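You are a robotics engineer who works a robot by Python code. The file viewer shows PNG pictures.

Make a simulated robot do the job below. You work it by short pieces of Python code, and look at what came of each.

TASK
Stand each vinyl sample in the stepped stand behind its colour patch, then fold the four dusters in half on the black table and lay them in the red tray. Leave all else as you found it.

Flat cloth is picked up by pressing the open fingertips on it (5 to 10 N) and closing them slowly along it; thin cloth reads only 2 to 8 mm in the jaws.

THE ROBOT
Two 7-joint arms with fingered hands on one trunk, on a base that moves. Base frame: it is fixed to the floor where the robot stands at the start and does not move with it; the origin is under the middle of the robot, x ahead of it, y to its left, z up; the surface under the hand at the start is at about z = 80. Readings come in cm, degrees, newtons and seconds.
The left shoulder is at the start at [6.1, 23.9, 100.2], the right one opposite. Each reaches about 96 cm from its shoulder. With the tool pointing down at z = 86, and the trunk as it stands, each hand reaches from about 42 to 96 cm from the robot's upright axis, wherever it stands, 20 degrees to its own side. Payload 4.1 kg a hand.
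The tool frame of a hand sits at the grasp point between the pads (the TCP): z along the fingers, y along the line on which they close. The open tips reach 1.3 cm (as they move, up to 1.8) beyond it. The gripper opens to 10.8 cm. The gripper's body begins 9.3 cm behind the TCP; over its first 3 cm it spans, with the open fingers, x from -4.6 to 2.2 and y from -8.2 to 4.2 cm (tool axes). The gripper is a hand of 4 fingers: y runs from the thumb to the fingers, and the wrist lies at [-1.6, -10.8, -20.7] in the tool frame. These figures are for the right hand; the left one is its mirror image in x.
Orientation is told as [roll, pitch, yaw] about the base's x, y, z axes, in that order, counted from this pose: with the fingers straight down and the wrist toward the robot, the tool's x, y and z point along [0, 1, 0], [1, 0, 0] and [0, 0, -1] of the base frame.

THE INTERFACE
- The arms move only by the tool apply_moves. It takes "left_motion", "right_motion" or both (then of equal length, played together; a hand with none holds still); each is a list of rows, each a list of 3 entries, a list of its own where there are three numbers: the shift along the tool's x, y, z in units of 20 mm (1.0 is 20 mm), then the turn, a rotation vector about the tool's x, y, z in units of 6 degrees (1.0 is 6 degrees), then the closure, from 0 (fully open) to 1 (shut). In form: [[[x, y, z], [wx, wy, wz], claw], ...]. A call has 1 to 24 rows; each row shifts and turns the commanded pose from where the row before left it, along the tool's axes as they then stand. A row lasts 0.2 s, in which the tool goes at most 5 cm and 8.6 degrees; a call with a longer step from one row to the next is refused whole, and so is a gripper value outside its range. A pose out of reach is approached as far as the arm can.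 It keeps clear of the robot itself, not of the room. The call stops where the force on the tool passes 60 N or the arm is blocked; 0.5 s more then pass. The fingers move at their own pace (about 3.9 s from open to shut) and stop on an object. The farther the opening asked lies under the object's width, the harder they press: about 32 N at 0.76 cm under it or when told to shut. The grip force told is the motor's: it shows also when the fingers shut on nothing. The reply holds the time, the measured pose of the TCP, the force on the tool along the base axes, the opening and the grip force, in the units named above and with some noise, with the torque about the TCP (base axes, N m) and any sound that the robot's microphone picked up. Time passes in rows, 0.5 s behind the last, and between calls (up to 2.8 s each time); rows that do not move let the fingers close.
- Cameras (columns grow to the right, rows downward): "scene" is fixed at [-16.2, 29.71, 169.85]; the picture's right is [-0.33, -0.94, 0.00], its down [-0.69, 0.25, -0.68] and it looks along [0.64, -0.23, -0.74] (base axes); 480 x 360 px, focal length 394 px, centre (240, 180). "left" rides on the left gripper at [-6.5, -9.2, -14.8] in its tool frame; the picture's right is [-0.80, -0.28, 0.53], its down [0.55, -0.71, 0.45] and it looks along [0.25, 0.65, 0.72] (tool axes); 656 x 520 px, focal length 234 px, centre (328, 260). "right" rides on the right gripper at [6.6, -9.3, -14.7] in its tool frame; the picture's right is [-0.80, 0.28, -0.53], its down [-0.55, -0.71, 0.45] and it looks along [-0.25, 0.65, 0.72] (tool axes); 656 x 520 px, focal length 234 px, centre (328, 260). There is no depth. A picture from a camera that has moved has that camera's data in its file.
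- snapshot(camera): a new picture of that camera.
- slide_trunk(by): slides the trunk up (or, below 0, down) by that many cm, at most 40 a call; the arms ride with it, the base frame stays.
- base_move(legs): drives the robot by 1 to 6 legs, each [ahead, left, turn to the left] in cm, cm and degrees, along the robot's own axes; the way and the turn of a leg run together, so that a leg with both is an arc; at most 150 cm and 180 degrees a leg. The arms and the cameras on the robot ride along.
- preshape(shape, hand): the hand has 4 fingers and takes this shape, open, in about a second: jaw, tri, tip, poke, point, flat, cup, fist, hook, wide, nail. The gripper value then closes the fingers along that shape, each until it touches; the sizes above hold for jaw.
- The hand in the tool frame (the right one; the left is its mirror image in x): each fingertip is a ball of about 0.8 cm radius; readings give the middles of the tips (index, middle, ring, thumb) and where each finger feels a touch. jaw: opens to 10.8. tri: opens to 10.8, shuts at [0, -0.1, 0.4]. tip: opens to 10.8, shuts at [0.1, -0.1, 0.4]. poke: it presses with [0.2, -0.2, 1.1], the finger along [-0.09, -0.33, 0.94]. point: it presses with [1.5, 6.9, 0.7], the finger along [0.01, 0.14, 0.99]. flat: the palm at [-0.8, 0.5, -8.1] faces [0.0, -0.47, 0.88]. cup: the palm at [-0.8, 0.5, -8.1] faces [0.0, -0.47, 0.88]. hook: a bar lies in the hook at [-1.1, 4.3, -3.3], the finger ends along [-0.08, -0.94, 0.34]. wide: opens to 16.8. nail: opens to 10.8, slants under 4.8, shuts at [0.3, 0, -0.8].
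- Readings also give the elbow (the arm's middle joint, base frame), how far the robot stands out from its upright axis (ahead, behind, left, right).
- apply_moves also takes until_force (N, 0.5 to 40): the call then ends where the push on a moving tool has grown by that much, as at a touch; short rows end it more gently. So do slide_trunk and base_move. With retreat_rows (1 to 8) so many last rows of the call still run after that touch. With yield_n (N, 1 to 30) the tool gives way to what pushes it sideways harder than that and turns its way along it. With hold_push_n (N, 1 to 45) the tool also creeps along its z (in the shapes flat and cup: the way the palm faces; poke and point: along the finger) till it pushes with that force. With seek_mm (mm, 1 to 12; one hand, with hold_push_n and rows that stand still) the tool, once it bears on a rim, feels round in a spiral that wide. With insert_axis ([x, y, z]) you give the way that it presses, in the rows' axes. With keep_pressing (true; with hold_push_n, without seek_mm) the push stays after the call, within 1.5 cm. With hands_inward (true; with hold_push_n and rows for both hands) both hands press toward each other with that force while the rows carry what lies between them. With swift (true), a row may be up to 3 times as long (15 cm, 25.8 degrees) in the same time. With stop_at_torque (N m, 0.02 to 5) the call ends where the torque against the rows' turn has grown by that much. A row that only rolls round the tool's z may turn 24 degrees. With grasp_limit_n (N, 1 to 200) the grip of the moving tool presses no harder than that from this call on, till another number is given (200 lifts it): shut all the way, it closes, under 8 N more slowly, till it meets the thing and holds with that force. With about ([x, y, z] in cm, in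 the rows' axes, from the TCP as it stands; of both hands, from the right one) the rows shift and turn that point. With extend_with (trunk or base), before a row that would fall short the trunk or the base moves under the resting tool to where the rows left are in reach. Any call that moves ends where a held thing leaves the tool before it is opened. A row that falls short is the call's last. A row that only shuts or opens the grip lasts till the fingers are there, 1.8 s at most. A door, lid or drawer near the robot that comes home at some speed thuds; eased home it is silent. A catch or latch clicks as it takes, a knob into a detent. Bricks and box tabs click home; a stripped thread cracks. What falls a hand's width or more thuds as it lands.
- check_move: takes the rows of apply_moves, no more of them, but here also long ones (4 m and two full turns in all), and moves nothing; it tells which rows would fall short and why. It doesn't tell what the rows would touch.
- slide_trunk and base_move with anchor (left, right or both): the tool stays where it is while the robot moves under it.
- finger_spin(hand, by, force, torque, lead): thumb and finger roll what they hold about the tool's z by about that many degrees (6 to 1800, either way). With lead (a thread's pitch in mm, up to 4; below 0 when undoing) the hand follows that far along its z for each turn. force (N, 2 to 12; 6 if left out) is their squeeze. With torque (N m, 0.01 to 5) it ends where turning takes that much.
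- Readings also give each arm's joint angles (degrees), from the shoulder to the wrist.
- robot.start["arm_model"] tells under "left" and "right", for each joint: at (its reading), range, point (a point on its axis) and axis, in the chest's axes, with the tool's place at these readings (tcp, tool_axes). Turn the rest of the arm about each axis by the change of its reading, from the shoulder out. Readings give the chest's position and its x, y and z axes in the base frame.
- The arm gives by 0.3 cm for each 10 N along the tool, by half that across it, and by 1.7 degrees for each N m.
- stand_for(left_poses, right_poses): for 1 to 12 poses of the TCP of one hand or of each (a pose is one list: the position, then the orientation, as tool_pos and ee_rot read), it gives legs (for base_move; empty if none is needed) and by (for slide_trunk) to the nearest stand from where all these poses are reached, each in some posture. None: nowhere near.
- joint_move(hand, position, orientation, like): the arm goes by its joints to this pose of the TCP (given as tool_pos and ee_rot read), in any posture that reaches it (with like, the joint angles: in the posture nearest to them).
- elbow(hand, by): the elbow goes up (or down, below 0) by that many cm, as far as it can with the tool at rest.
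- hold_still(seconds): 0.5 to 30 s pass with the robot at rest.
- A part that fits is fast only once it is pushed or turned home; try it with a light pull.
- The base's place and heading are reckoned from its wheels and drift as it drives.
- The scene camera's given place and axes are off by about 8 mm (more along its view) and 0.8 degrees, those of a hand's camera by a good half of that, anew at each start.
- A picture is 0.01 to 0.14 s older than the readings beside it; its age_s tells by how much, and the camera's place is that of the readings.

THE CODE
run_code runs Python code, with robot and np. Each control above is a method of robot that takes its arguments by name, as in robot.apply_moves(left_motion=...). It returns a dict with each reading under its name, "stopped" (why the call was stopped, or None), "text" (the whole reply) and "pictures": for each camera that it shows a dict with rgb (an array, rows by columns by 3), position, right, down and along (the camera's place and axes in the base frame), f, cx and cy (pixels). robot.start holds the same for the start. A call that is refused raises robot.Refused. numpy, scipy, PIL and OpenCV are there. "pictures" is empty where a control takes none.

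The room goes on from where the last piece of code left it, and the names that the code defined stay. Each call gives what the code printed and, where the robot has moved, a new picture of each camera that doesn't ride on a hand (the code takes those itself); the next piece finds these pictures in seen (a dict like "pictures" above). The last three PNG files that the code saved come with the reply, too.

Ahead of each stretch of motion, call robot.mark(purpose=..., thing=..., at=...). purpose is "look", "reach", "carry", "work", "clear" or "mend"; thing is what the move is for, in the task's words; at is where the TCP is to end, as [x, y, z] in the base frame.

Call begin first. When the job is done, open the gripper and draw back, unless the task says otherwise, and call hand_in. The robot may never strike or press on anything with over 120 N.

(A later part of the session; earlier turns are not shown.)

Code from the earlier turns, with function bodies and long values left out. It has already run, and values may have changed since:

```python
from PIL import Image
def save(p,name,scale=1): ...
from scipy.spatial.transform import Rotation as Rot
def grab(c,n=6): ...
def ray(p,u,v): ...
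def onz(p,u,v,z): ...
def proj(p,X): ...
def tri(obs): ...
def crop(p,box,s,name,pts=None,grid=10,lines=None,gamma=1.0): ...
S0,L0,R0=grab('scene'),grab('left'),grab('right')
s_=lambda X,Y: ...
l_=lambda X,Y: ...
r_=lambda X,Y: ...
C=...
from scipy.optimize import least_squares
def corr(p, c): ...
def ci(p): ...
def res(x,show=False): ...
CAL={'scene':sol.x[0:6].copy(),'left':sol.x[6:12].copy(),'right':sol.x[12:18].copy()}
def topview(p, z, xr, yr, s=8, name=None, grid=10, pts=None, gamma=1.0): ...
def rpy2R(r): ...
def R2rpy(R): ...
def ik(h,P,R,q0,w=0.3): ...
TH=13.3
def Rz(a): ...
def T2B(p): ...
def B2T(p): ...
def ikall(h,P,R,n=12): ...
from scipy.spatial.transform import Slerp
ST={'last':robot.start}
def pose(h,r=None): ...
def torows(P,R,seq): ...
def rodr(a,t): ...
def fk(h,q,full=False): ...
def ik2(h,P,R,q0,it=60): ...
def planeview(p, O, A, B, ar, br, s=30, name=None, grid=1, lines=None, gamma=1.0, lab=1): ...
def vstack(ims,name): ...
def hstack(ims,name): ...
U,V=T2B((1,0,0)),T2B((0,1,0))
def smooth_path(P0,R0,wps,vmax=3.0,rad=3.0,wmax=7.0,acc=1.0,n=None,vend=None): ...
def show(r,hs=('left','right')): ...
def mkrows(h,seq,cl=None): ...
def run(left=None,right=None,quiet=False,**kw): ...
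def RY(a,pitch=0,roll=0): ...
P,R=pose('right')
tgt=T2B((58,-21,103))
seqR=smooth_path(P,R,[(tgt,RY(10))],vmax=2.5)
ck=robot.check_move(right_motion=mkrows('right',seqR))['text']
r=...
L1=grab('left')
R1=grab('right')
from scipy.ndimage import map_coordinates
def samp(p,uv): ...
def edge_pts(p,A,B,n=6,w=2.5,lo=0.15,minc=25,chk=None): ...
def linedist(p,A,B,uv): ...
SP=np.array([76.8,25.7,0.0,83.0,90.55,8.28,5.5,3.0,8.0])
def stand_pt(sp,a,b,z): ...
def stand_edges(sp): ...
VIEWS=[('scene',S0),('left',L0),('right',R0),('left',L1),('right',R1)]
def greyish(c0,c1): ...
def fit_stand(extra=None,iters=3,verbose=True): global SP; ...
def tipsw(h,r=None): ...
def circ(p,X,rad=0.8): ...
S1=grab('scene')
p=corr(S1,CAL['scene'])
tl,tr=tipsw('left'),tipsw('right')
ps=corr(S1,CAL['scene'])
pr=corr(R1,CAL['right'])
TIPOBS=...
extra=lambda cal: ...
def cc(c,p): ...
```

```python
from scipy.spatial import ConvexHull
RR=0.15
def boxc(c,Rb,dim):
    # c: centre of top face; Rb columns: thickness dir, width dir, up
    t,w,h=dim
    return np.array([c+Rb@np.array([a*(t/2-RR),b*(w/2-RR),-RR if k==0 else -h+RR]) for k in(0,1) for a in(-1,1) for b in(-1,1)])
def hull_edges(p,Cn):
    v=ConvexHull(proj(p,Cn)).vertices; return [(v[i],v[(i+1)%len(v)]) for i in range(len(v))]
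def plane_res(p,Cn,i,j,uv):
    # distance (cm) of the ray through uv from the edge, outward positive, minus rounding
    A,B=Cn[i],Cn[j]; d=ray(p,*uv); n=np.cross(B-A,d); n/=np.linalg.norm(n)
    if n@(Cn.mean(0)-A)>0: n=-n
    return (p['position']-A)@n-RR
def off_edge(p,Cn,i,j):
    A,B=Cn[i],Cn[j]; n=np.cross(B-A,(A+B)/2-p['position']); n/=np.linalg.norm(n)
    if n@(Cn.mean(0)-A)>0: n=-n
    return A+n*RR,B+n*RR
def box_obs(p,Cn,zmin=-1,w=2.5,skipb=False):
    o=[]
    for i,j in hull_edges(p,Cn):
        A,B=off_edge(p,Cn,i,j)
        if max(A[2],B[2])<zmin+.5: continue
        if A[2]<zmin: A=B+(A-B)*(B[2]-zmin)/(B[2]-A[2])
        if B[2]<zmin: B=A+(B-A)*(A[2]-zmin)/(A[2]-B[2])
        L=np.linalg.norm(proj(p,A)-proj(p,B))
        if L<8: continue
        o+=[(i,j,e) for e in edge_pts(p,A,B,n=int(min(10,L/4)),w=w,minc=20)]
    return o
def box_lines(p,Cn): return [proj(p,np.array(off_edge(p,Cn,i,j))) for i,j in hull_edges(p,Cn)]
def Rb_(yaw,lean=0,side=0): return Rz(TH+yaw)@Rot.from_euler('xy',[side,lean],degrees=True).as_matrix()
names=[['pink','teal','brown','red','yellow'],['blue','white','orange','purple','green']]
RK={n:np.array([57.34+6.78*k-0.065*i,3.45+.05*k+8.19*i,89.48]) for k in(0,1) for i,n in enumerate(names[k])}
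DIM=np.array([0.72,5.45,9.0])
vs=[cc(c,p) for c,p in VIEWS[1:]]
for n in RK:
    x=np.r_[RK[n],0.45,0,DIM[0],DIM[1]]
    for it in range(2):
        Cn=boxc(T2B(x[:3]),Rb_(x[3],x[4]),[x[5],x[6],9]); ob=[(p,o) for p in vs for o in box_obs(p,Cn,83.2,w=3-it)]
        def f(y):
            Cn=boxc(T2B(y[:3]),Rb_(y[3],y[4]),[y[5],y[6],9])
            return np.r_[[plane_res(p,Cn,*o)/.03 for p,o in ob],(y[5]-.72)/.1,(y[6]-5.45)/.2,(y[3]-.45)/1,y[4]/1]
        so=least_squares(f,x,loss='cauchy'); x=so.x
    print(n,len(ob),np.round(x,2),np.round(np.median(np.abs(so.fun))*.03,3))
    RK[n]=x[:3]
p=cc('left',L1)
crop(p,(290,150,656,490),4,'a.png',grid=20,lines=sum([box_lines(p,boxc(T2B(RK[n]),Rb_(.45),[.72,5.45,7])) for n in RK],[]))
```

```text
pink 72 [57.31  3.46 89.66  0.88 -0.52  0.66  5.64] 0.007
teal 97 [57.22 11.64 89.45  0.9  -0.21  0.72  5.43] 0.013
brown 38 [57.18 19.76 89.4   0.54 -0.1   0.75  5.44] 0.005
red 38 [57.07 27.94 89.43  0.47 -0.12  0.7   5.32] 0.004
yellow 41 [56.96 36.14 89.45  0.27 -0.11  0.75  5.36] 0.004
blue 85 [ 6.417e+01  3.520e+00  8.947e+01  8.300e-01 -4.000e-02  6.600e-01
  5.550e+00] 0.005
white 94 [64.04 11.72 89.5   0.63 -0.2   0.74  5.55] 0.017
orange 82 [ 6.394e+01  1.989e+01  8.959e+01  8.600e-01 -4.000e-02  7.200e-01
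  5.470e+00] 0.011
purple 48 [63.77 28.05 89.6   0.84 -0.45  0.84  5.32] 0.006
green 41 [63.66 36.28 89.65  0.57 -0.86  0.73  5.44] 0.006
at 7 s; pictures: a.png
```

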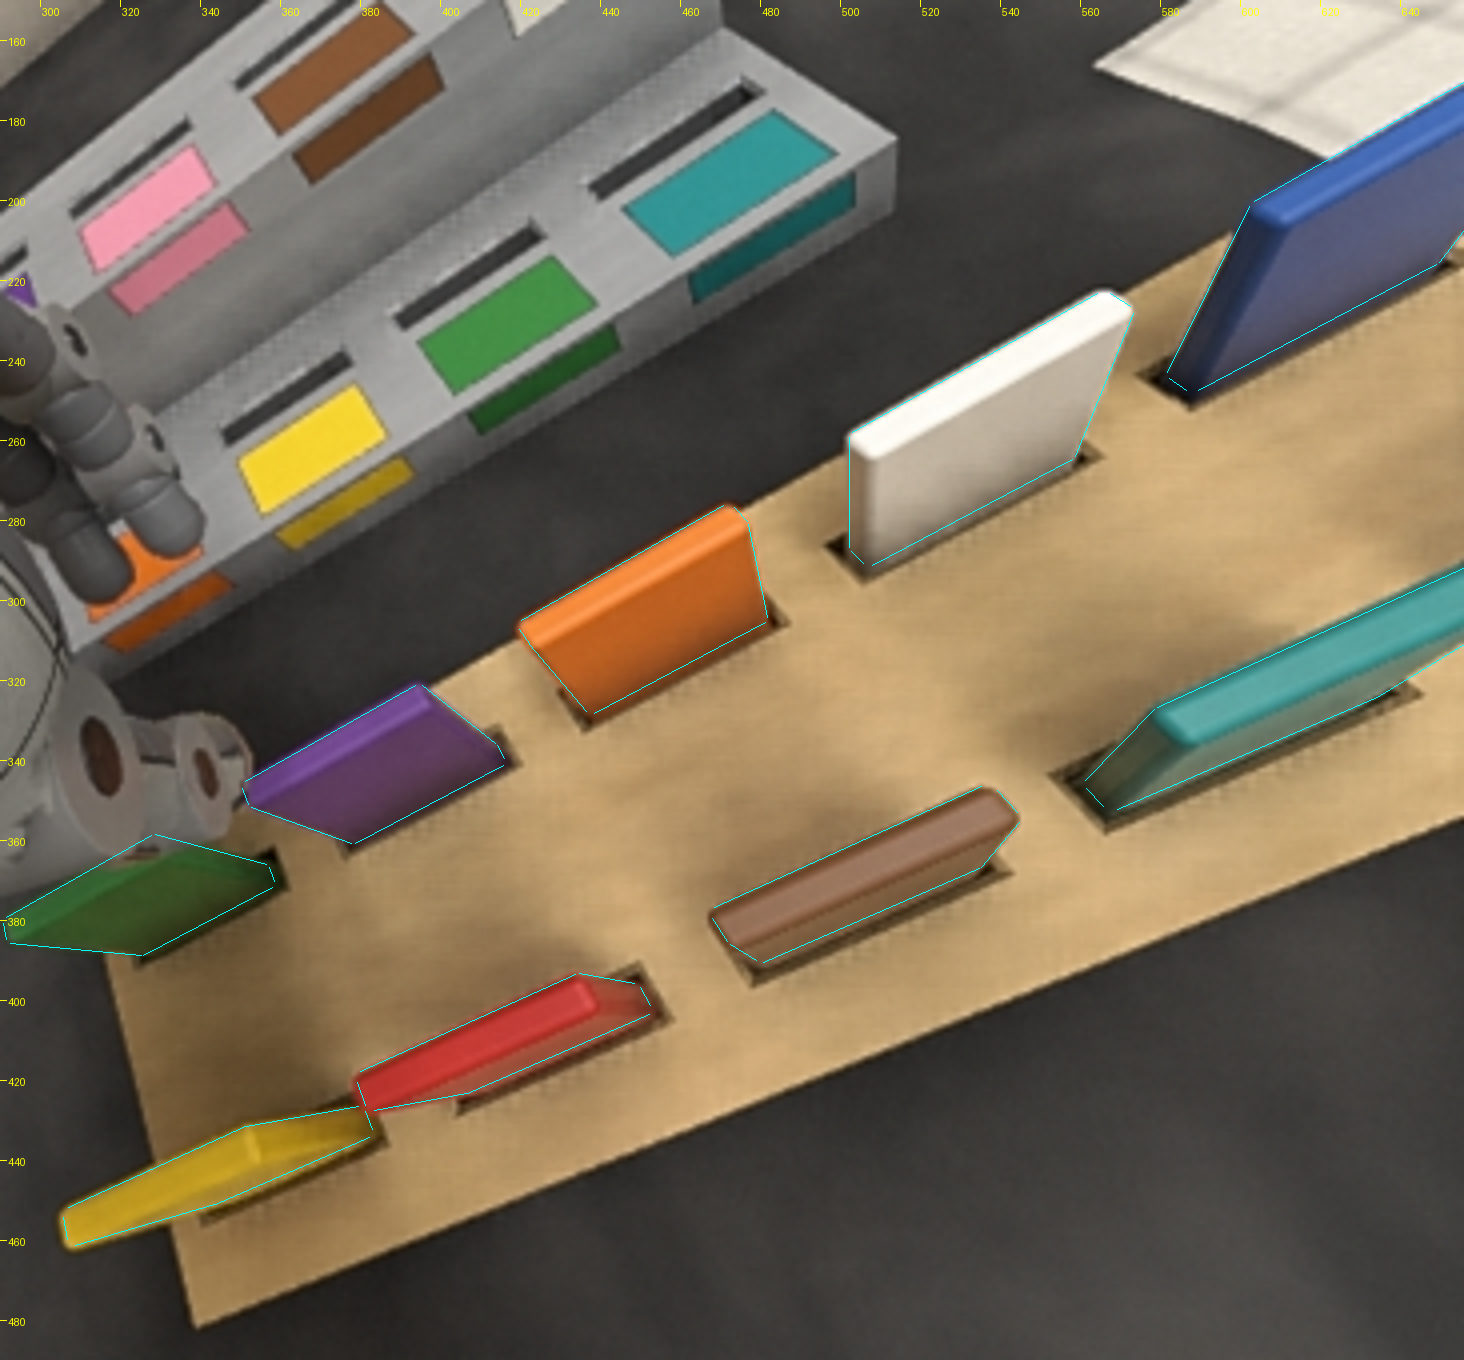

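```python
RK={n:np.array([(57.35-.09*i,64.13-.1*i)[k],3.45+.07*k+8.18*i,89.48]) for k in(0,1) for i,n in enumerate(names[k])}
DIM=np.array([0.72,5.44,9.0])
GZ=0.85
def still(c,n=1): return [[[0,0,0],[0,0,0],float(c)] for _ in range(n)]
g=T2B(RK['purple']-[0,0,GZ])
robot.mark(purpose='reach',thing='purple vinyl sample',at=list(g))
P,R=pose('left'); seq=smooth_path(P,R,[(g,RY(.65))],vmax=2.0)
r=run(left=mkrows('left',seq,0.76))
L2=grab('left',3)
r=run(left=still(1.0,2),grasp_limit_n=14)
print(r['text'])
L3=grab('left',3)
hstack([Image.fromarray(x['rgb'].astype(np.uint8)).crop((250,220,430,400)).resize((720,720),Image.BICUBIC) for x in (L2,L3)],'a.png')
```

```text
t 9.0 stopped: None
left T [63.86 28.04 88.69] rot [0.0, 0.1, 14.0] F [1.2, 0.4, -1.5] w 2.51 gf 0.1 q [62, 100, -60, 133, 65, -66, 73]
t 11.1 stopped: None
left T [63.88 28.06 88.67] rot [0.0, 0.1, 14.0] F [1.0, 0.6, -1.8] w 0.2 gf 14.1 q [62, 100, -60, 133, 65, -66, 73]
  | left_mean force: [0.98, 0.44, -1.61]
  | left_touch: [[-0.96, 0.31, 0.5], [0.99, 0.12, 0.48], -, [-0.02, -0.59, 0.3]]
  | right_mean force: [-1.75, -0.84, -1.48]
time_s: 11.1
left_tool_pos: [55.71, 42.0, 88.67]
left_ee_rot: [0.0, 0.1, 14.0]
left_wrist_force: [1.0, 0.6, -1.8]
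left_mean force: [0.98, 0.44, -1.61]
left_wrist_torque: [-0.05, -0.01, 0.17]
left_grip_width: 0.2
left_grip_force: 14.1
left_shape: tri
left_fingertips: [[-0.91, 0.79, 0.48], [0.98, 0.7, 0.34], [2.73, -0.64, -6.76], [-0.11, -1.17, 0.27]]
left_touch: [[-0.96, 0.31, 0.5], [0.99, 0.12, 0.48], -, [-0.02, -0.59, 0.3]]
left_joint angles: [62.2, 100.4, -59.8, 133.0, 65.0, -66.4, 72.8]
left_elbow: [16.1, 60.2, 110.4]
right_tool_pos: [61.22, -7.24, 103.06]
right_ee_rot: [-0.1, 0.1, 23.2]
right_wrist_force: [-1.8, -0.8, -1.5]
right_mean force: [-1.75, -0.84, -1.48]
right_wrist_torque: [0.21, -0.35, -0.16]
right_grip_width: 10.79
right_grip_force: 0.0
right_shape: jaw
right_fingertips: [[0.93, 6.11, 0.47], [-1.01, 6.25, 0.42], [-2.79, 6.14, -0.02], [-0.72, -6.1, 0.24]]
right_joint angles: [97.9, 56.8, -60.0, 93.9, -94.0, 79.9, -141.9]
right_elbow: [39.9, -42.8, 114.6]
left joints allow a turn about the tool's z of: [230.0, -110.0]
trunk travel left (down, up): [-50.7, 43.3]
robot x, y, heading: [0.17, -0.29, -0.0]
stands out: [70.0, 29.0, 68.0, 50.0]
chest position: [0.38, 0.11, 100.03]
chest axes: [[1.0, -0.0001, -0.0037], [0.0001, 1.0, -0.0011], [0.0037, 0.0011, 1.0]]
at 11 s; pictures: scene, a.png
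```

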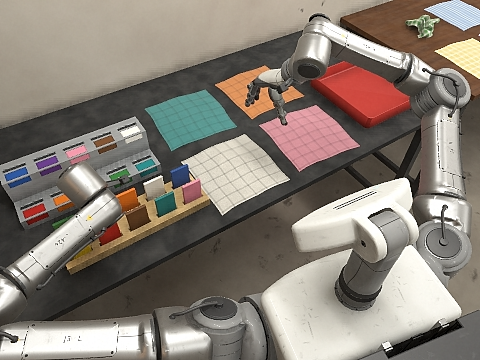

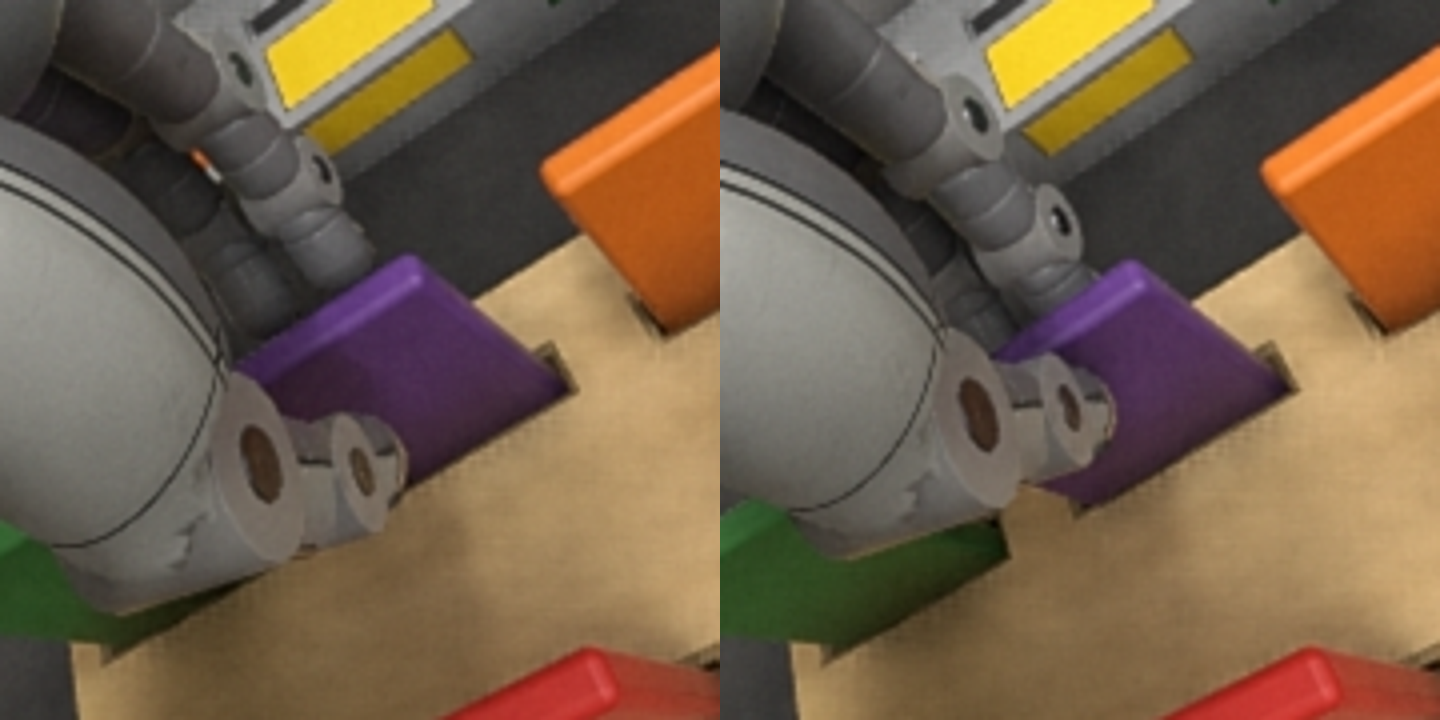

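```python
robot.mark(purpose='carry',thing='purple vinyl sample',at=list(stand_pt(SP,10.75,8.19,100.8)))
P,R=pose('left')
seq=smooth_path(P,R,[(P+[0,0,12.2],RY(.65)),(stand_pt(SP,10.75,8.19,100.8),RY(SP[2]))],vmax=3.0,rad=5)
ck=robot.check_move(left_motion=mkrows('left',seq))['text'];print(len(seq),ck)
assert 'short' not in ck
r=run(left=mkrows('left',seq))
L4=grab('left');R4=grab('right')
crop(L4,(230,180,490,440),5,'a.png',grid=20);crop(R4,(0,0,280,200),4,'b.png',grid=20)
```

```text
15 every row is in reach
left fingertips at the last pose, as now bent (base frame): [[77.9, 52.4, 100.4], [77.3, 54.3, 100.5], [75.6, 55.6, 107.7], [75.8, 52.8, 100.6]]
t 14.6 stopped: None
left T [ 87.04  33.98 100.93] rot [-0.1, -0.2, 13.3] F [0.0, -0.1, -3.2] w 0.26 gf 14.4 q [84, 72, -60, 70, 76, -75, 30]
  | left_touch: [[-0.97, 0.23, 0.38], [0.93, 0.24, 0.38], -, [-0.07, -0.5, 0.26]]
at 15 s; pictures: scene, a.png, b.png
```

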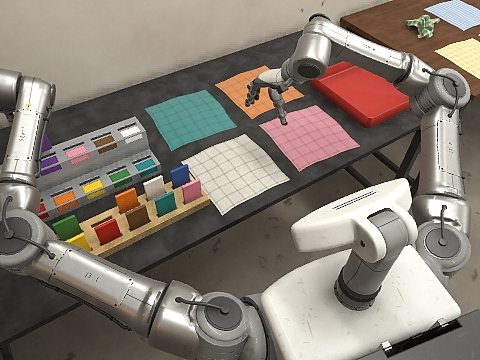

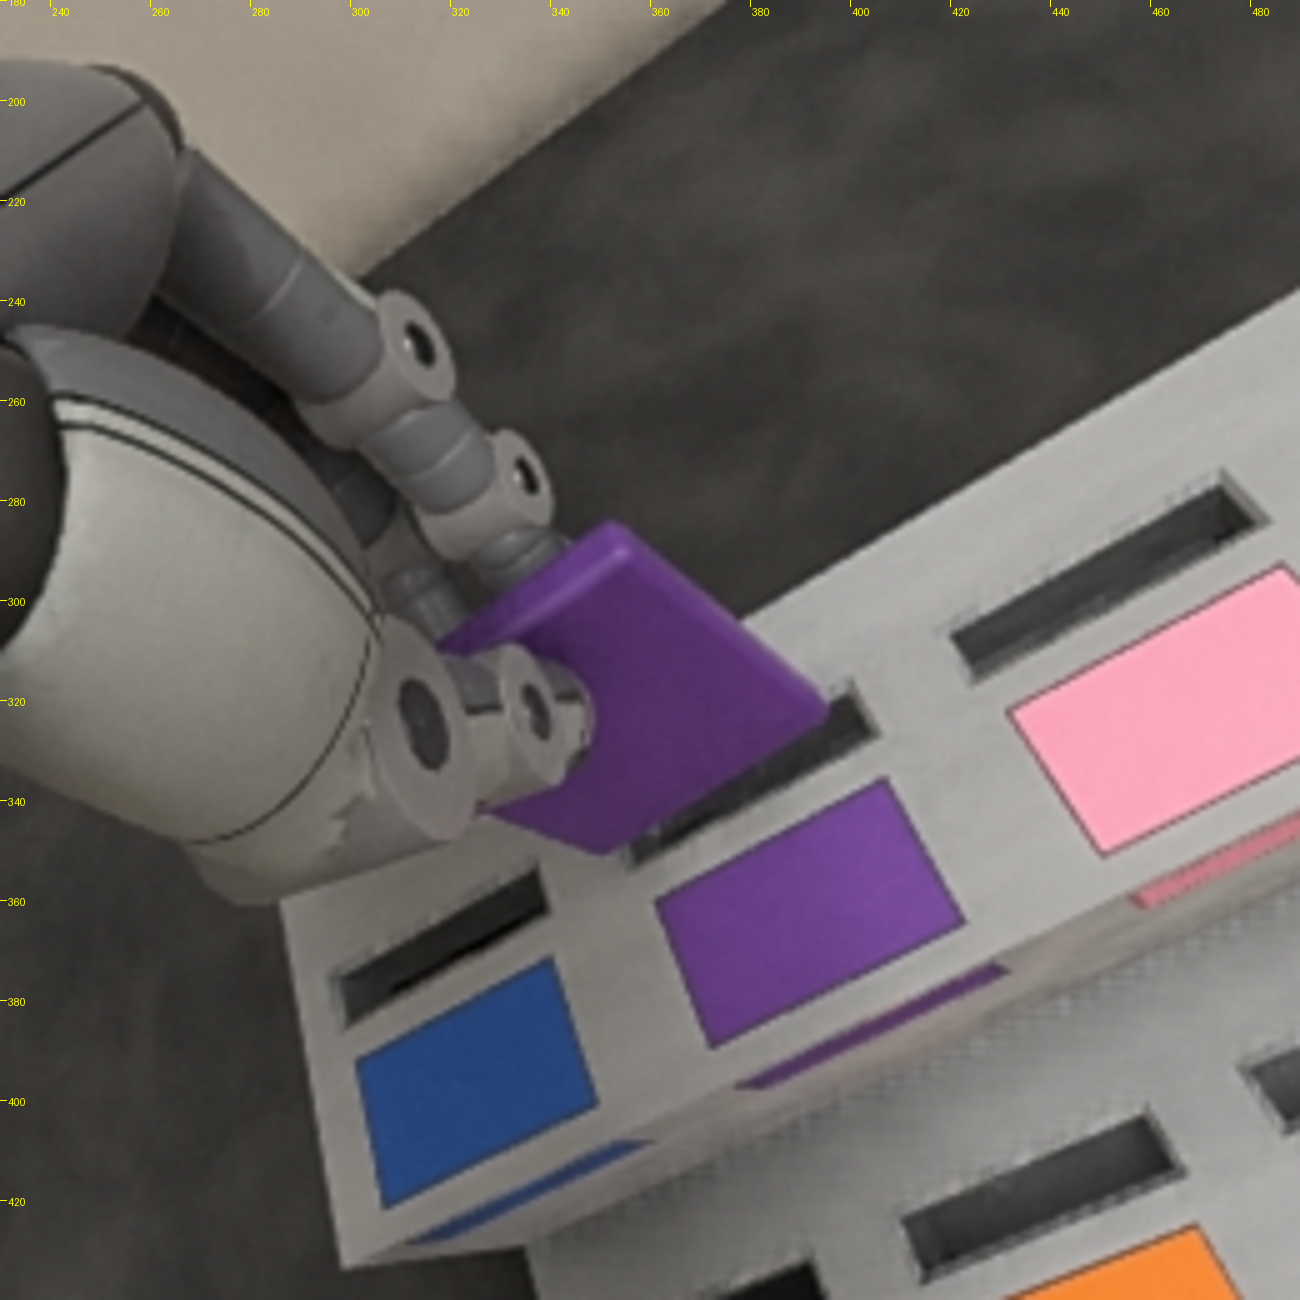

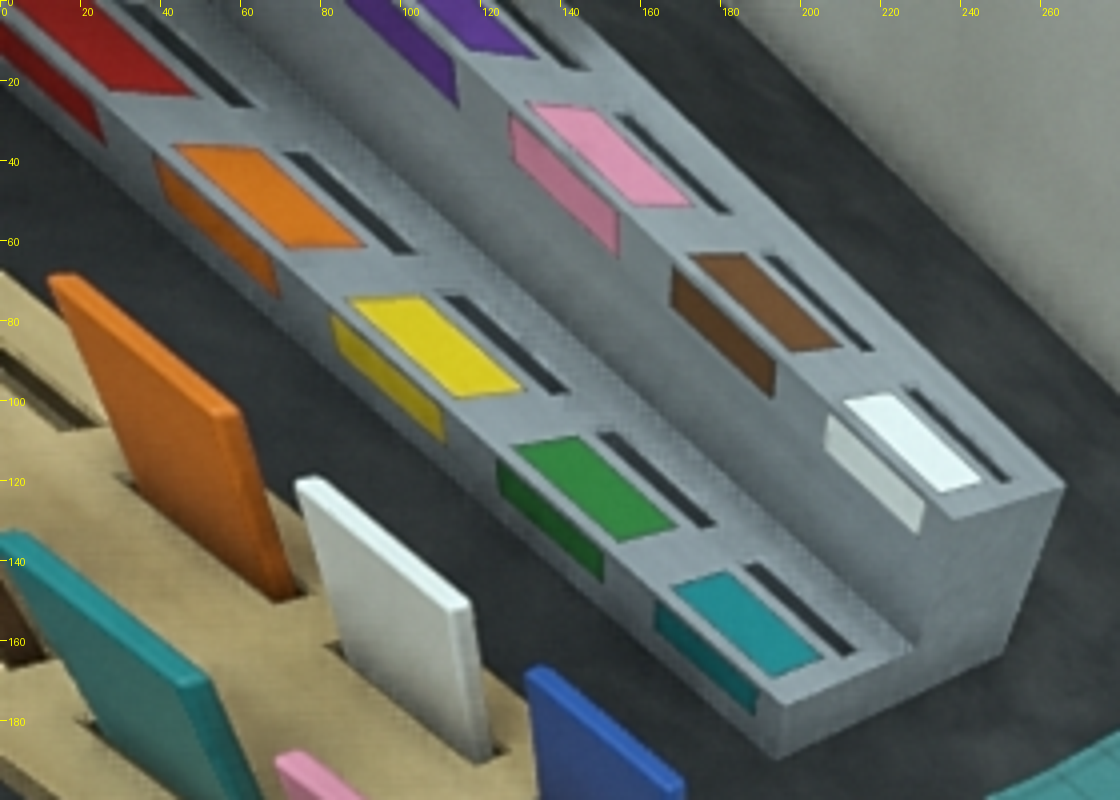

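```python
VIEWS+=[('left',L3),('left',L4)]
s=fit_stand(extra,2)
def touches(r,h='left'):
    import re
    ln=[l for l in r['text'].split('\n') if l.startswith(h+'_touch')]
    if not ln: return []
    return eval(re.sub(r'-(?=\s*[,\]])','None',ln[0].split(':',1)[1]))
def fit_held(praw,r,h=None,x0=None,name=None,v0=0.0):
    p=cc('left',praw); P,R=pose('left',r); ft=np.array(r['left_fingertips'])
    yc=((ft[0,1]+ft[1,1])/2+ft[3,1])/2+YOFF
    B=R@np.array([[0,1,0],[1,0,0],[0,0,-1.]])  # columns: tool y, tool x, up
    def box(x):
        Rb=B@Rot.from_euler('zxy',[x[3],x[5],x[4]],degrees=True).as_matrix()
        c=P+B@np.array([x[0],x[1],-0.35])+Rb@np.array([0,0,x[2]])
        return c,Rb,boxc(c,Rb,[DIM[0],DIM[1],x[6]])
    x=np.array([yc,v0,GZ+.35,0,0,0,h or 9.0]) if x0 is None else np.array(x0,float)
    for it,w in enumerate((5,3.5,2.5,2.5)):
        Cn=box(x)[2]
        ob=[o for o in box_obs(p,Cn,w=w)]
        # drop points hidden by the thumb
        ob=[o for o in ob if not(o[2][0]<322 or (o[2][0]<351 and 305<o[2][1]<340.5))]
        def f(y):
            Cn=box(y)[2]
            return np.r_[[plane_res(p,Cn,*o)/.02 for o in ob],(y[0]-yc)/.05,(y[2]-GZ-.35)/.15,y[3]/2,y[4]/5,y[5]/2,(y[6]-(h or 9))/(0.02 if h else 1)]
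        so=least_squares(f,x,loss='soft_l1' if it<2 else 'cauchy'); x=so.x
    c,Rb,Cn=box(x)
    sd=np.sqrt(np.diag(np.linalg.inv(so.jac.T@so.jac)))
    print('held n',len(ob),'x',np.round(x,2),'sd',np.round(sd,2),'mad',np.round(np.median(np.abs(so.fun))*.02,3))
    bot=c-Rb[:,2]*x[6]
    return dict(x=x,c=c,Rb=Rb,bot=bot,lines=box_lines(p,Cn),pts=[o[2] for o in ob],p=p,P=P,R=R)
YOFF=0.04
np.set_printoptions(suppress=True)
H=fit_held(L4,ST['last'])
print('top',B2T(H['c']),'bottom',B2T(H['bot']))
crop(H['p'],(300,265,420,375),9,'a.png',lines=H['lines'],pts=H['pts'])
O=stand_pt(SP,0,0,0);Us,Vs=Rz(SP[2])@U,Rz(SP[2])@V
vstack([planeview(H['p'],O+[0,0,SP[4]],Us,Vs,(5,15),(-12,21),45),planeview(H['p'],O+[0,0,SP[3]],Us,Vs,(-3,7),(-12,21),45)],'b.png')
```

```text
210 rms 0.17108399315058537
[[ 0.3   0.   -0.21 -0.45  0.95  0.01]
 [-0.12  0.12  0.5   0.42 -0.01  0.4 ]
 [-0.03  0.05 -1.01  0.5  -0.29  0.06]]
SP [76.29 25.87 -0.36 83.62 91.16  8.19  5.42  2.85  7.97]
[[ 0.   -0.   -0.    0.    0.01 -0.  ]
 [ 0.02  0.01  0.02 -0.03 -0.    0.05]
 [ 0.   -0.01 -0.01  0.   -0.01  0.02]
 [-0.01  0.01 -0.01  0.02  0.02  0.  ]
 [ 0.    0.    0.01  0.01 -0.   -0.02]
 [ 0.01 -0.    0.03  0.01 -0.01 -0.01]
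 [-0.01 -0.01 -0.02  0.01  0.   -0.02]]
sd [0.52 0.42 0.25 0.22 0.26 0.12 0.05 0.05 0.14 0.1  0.09 0.08 0.08 0.08
 0.16 0.15 0.13 0.09 0.1  0.05 0.1  0.13 0.12 0.01 0.01 0.01 0.02]
held n 30 x [-0.24 -0.05  1.16  2.69  0.77  0.71  8.54] sd [0.08 0.03 0.13 0.4  1.05 0.5  0.28] mad 0.004
top [ 86.81169243  33.91438688 101.74278228] bottom [86.7269096  34.00518593 93.20367825]
at 15 s; pictures: a.png, b.png
```

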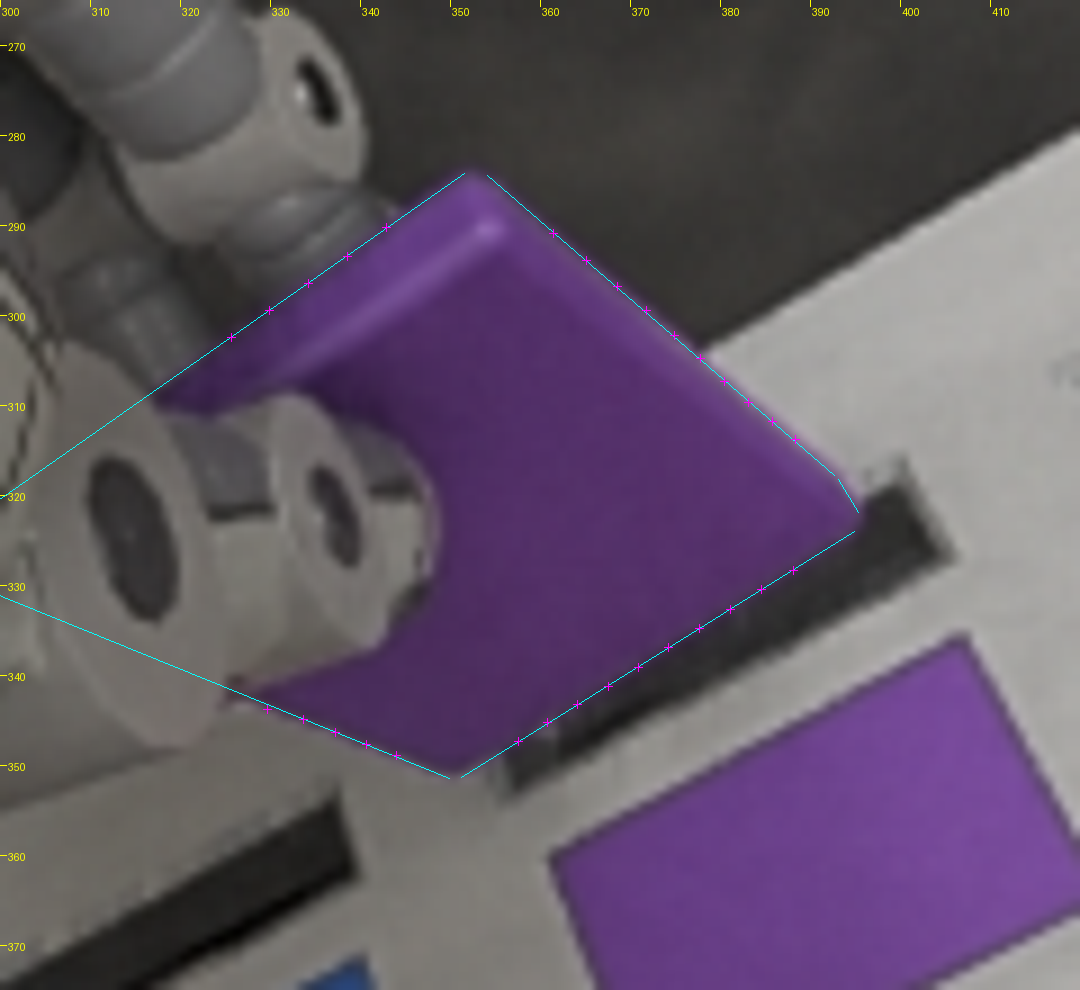

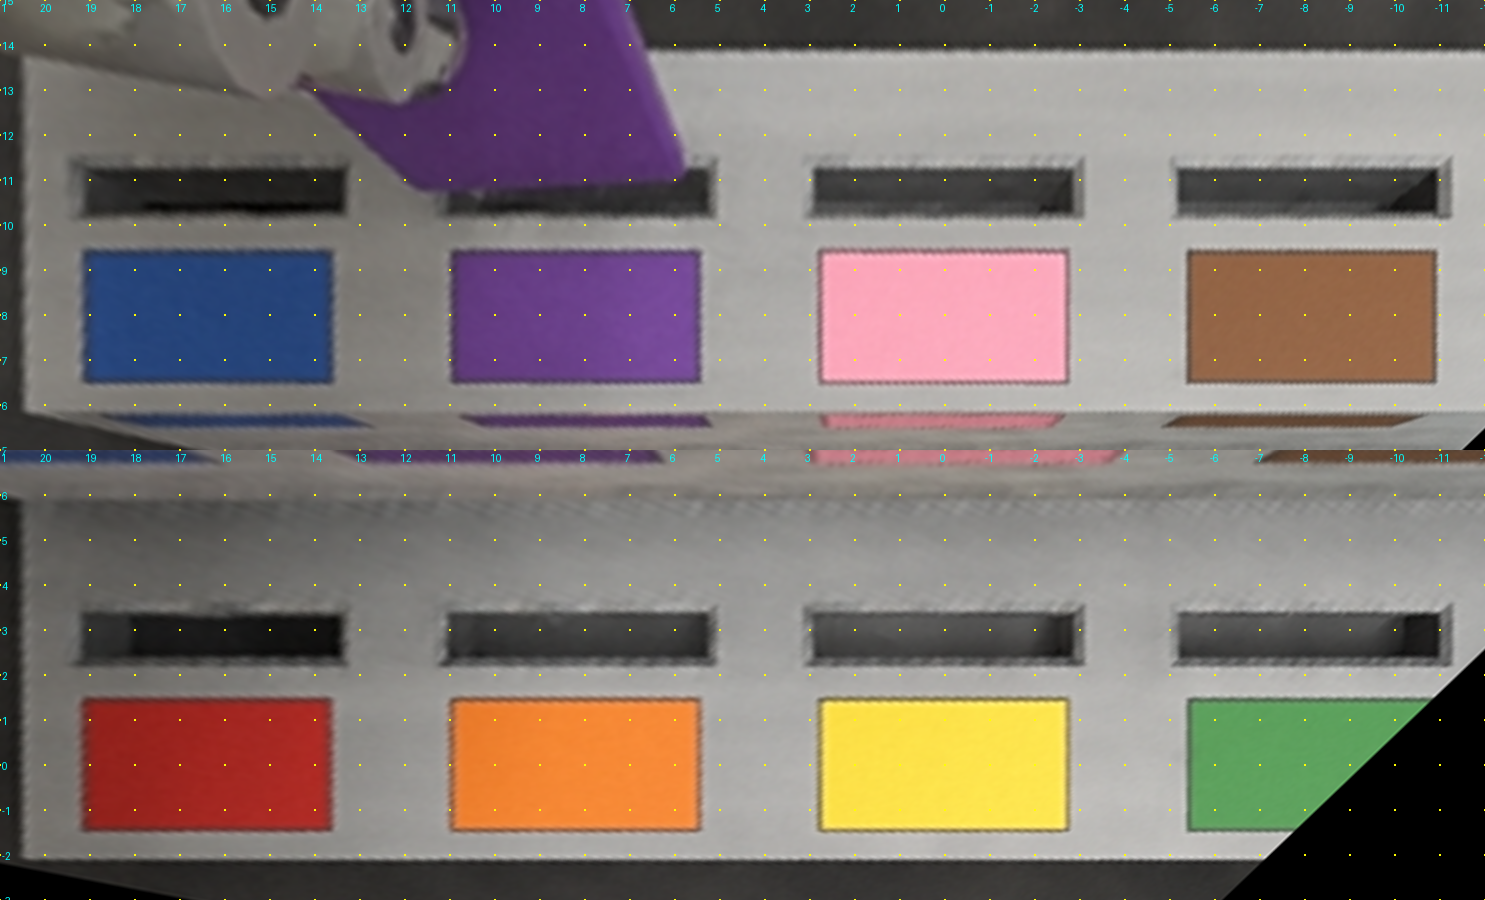

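```python
SLOT={n:(1,i) for i,n in enumerate(['white','brown','pink','purple','blue'])}
SLOT.update({n:(0,i) for i,n in enumerate(['teal','green','yellow','orange','red'])})
def slot_pt(n,dz=0,da=0,db=0):
    k,i=SLOT[n]; return stand_pt(SP,2.88+k*SP[8]+da,(i-2)*SP[5]+db,SP[3+k]+dz)
def aligned(H,n,k=1.0):
    E=Rot.from_matrix(Rb_(SP[2])@H['Rb'].T).as_rotvec(); E[:2]*=k
    Rn=Rot.from_rotvec(E).as_matrix()@H['R']
    off=Rn@H['R'].T@(H['bot']-H['P'])
    return Rn,off
H=fit_held(L4,ST['last'],h=8.75)
Rn,off=aligned(H,'purple',0.7)
print(R2rpy(Rn),B2T(off),B2T(H['bot']),B2T(slot_pt('purple')))
zs=[1.6,1.0,.55,.2,-.1,-.4,-.7,-1.0,-1.3,-1.55,-1.8,-2.0,-2.2,-2.4,-2.6,-2.8]
P,R=pose('left'); sl=Slerp([0,1],Rot.from_matrix([R,Rn]))
seq=[(slot_pt('purple',z)-off,sl(min(1,(i+1)/2)).as_matrix()) for i,z in enumerate(zs)]
robot.mark(purpose='carry',thing='purple vinyl sample',at=list(slot_pt('purple',-2)-off))
r=run(left=mkrows('left',seq),until_force=6)
P,R=pose('left'); print('bottom below tier top',(P+off)[2]-SP[4])
L5=grab('left',3); crop(L5,(230,180,490,440),4,'a.png',grid=20)
```

```text
held n 30 x [-0.29 -0.07  1.25  2.86  0.02  1.03  8.75] sd [0.05 0.02 0.08 0.32 0.19 0.22 0.02] mad 0.003
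[-0.75221956 -0.07608899 10.07233732] [-0.28157357 -0.01894603 -7.85111565] [86.77798339 34.03214073 93.0784099 ] [87.19012257 33.99232196 91.15798479]
t 18.3 stopped: None
left T [87.46 33.98 96.34] rot [-0.7, -0.3, 9.9] F [-1.1, -0.3, 1.9] w 0.26 gf 13.6 q [78, 73, -59, 72, 77, -70, 28]
  | left_touch: [[-0.92, 0.27, 0.39], [0.95, 0.15, 0.39], -, [0.0, -0.61, 0.24]]
bottom below tier top -2.6691004435894428
at 18 s; pictures: scene, a.png
```

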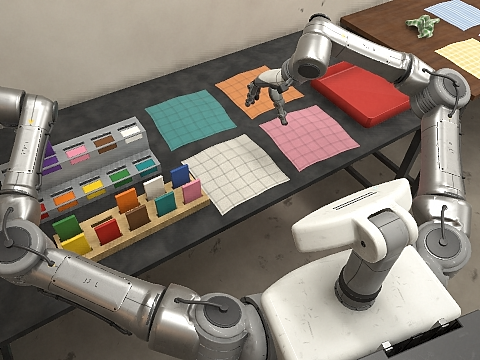

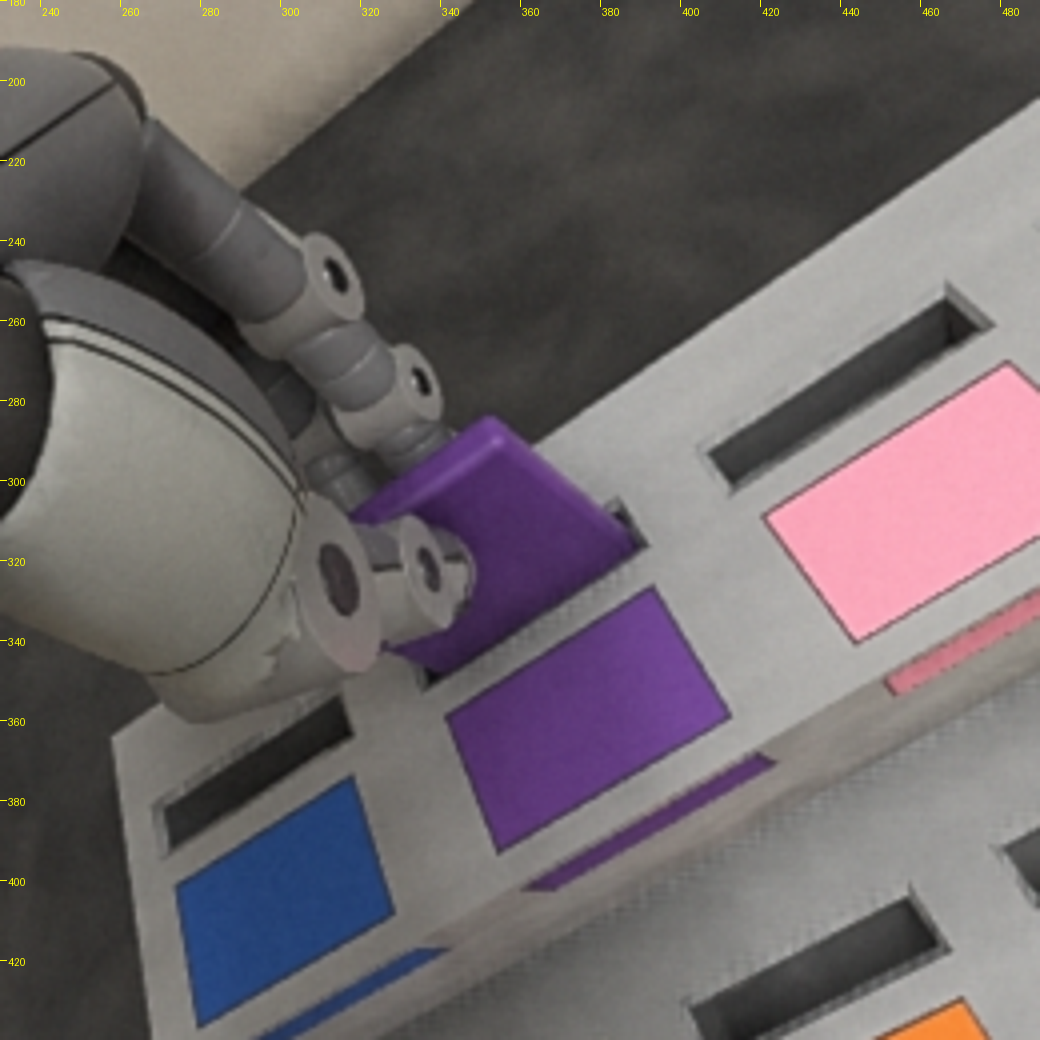

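```python
def to_tool(p,r,h,u,v,x):
    P,R=pose(h,r); o=R.T@(p['position']-P); d=R.T@ray(p,u,v); return o+d*(x-o[0])/d[0]
p=cc('left',L4); P4=dict(left_tool_pos=list(H['P']),left_ee_rot=list(R2rpy(H['R'])))
for x in (-1.6,-1.8):
  for nm,(X,Y) in dict(dip=(527,476),dip_top=(505,430),dip_r=(553,500),dip_r2=(540,450),pip=(420,346),pip_top=(392,290),pip_r=(455,375),pip_r2=(437,320)).items():
    print(x,nm,np.round(to_tool(p,P4,'left',230+X/5,180+Y/5,x),2))
P,R=pose('left'); p=cc('left',L5)
planeview(p,P-1.7*R[:,0],-R[:,2],-R[:,1],(-2,9),(-7,5),70,'a.png',gamma=.7)
```

```text
-1.6 dip [-1.6   2.09 -0.27]
-1.6 dip_top [-1.6   3.02 -0.4 ]
-1.6 dip_r [-1.6   1.97  0.48]
-1.6 dip_r2 [-1.6   3.33  0.92]
-1.6 pip [-1.6   3.5  -2.59]
-1.6 pip_top [-1.6   4.61 -2.86]
-1.6 pip_r [-1.6   3.5  -1.63]
-1.6 pip_r2 [-1.6   4.95 -1.47]
-1.8 dip [-1.8   1.62 -0.86]
-1.8 dip_top [-1.8   2.52 -0.99]
-1.8 dip_r [-1.8   1.5  -0.15]
-1.8 dip_r2 [-1.8   2.81  0.27]
-1.8 pip [-1.8   2.97 -3.08]
-1.8 pip_top [-1.8   4.04 -3.35]
-1.8 pip_r [-1.8   2.97 -2.17]
-1.8 pip_r2 [-1.8   4.36 -2.01]
at 18 s; pictures: a.png
```

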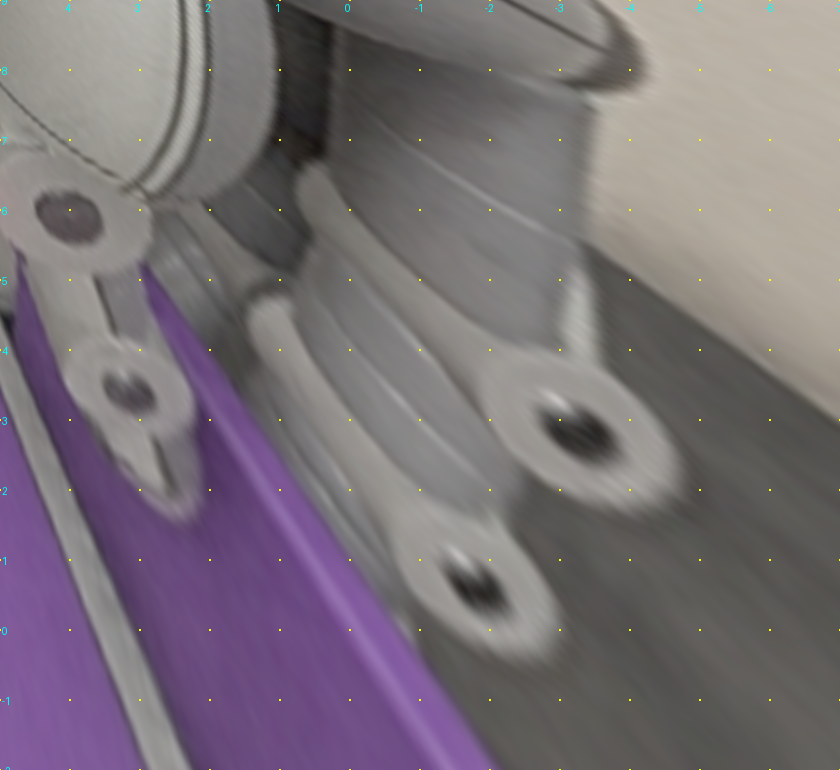

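```python
OPEN=0.77
def go(h,wps,cl=None,check=True,quiet=False,**kw):
    pk={k:kw.pop(k) for k in list(kw) if k in('vmax','rad','wmax','acc','n','vend')}
    P,R=pose(h); seq=smooth_path(P,R,wps,**pk); rows=mkrows(h,seq,cl)
    if check:
        ck=robot.check_move(**{h+'_motion':rows})['text']
        assert 'short' not in ck,ck
    return run(**{h:rows},quiet=quiet,**kw)
def release_and_fetch(prev,n,gz=GZ,rel=True):
    P,R=pose('left'); g=T2B(RK[n]-[-0.15,0,gz]); Rg=RY(-0.8)
    if rel:
        robot.mark(purpose='clear',thing=prev+' vinyl sample',at=list(P+[0,0,3.5]))
        run(left=still(OPEN),quiet=True)
    robot.mark(purpose='reach',thing=n+' vinyl sample',at=list(g))
    P,R=pose('left')
    zt=max(P[2]+4.2,94.5)
    go('left',[(np.r_[P[:2],zt],R),(np.r_[g[:2],94.5],Rg),(g,Rg)],vmax=3.5,rad=[2.2,3.5])
    r=run(left=still(1.0,2),grasp_limit_n=14)
    t=touches(r); assert t and t[0] and t[1] and t[3],t
def carry(n,gz=GZ,Rt=None,above=1.8):
    P,R=pose('left'); hang=HH-gz; Rt=RY(SP[2]-2.0) if Rt is None else Rt
    e=slot_pt(n,above+hang,0.3)
    zt=max(e[2],89.5+1.8+hang)
    robot.mark(purpose='carry',thing=n+' vinyl sample',at=list(slot_pt(n,hang-2.6,0.3)))
    wps=[(np.r_[P[:2],zt+.3],R)]+([(np.r_[e[:2],zt+.3],Rt)] if zt>e[2]+.1 else [])+[(e,Rt)]
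    return go('left',wps,vmax=3.2,rad=[2.5,3.0])
HH=8.75
release_and_fetch('purple','white')
R5=grab('right',4);S5=grab('scene',4)
r=carry('white')
L6=grab('left',4);R6=grab('right',4)
H=fit_held(L6,r,h=HH)
crop(R5,(0,0,200,200),5,'a.png',grid=20);crop(R6,(120,0,320,160),5,'b.png',grid=20,lines=box_lines(cc('right',R6),boxc(H['c'],H['Rb'],[.72,5.44,HH])))
crop(H['p'],(230,180,490,440),4,'c.png',grid=20,lines=H['lines'])
```

```text
t 24.1 stopped: None
left T [64.17 11.78 88.64] rot [0.1, 0.3, 12.5] F [1.1, -0.6, -2.0] w 2.41 gf 0.1 q [73, 76, -62, 133, 61, -87, 87]
t 26.2 stopped: None
left T [64.17 11.76 88.64] rot [0.0, 0.2, 12.5] F [0.7, -0.4, -2.4] w 0.33 gf 14.3 q [73, 76, -62, 133, 61, -87, 87]
  | left_mean force: [0.98, -0.58, -1.96]
  | left_touch: [[-0.92, 0.21, 0.44], [1.02, 0.19, 0.35], -, [0.07, -0.62, 0.27]]
  | right_mean force: [-0.64, 0.47, -3.04]
t 29.7 stopped: None
left T [ 87.3    9.3  100.95] rot [0.1, 0.1, 10.7] F [0.6, 0.8, -1.5] w 0.33 gf 13.8 q [91, 52, -63, 72, 68, -81, 49]
  | left_touch: [[-1.05, 0.2, 0.46], [1.05, 0.24, 0.4], -, [-0.12, -0.61, 0.29]]
held n 31 x [-0.5  -0.27  1.54 -0.08 -1.06  1.91  8.75] sd [0.06 0.02 0.11 0.4  0.22 0.25 0.02] mad 0.007
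at 30 s; pictures: scene, a.png, b.png, c.png
```

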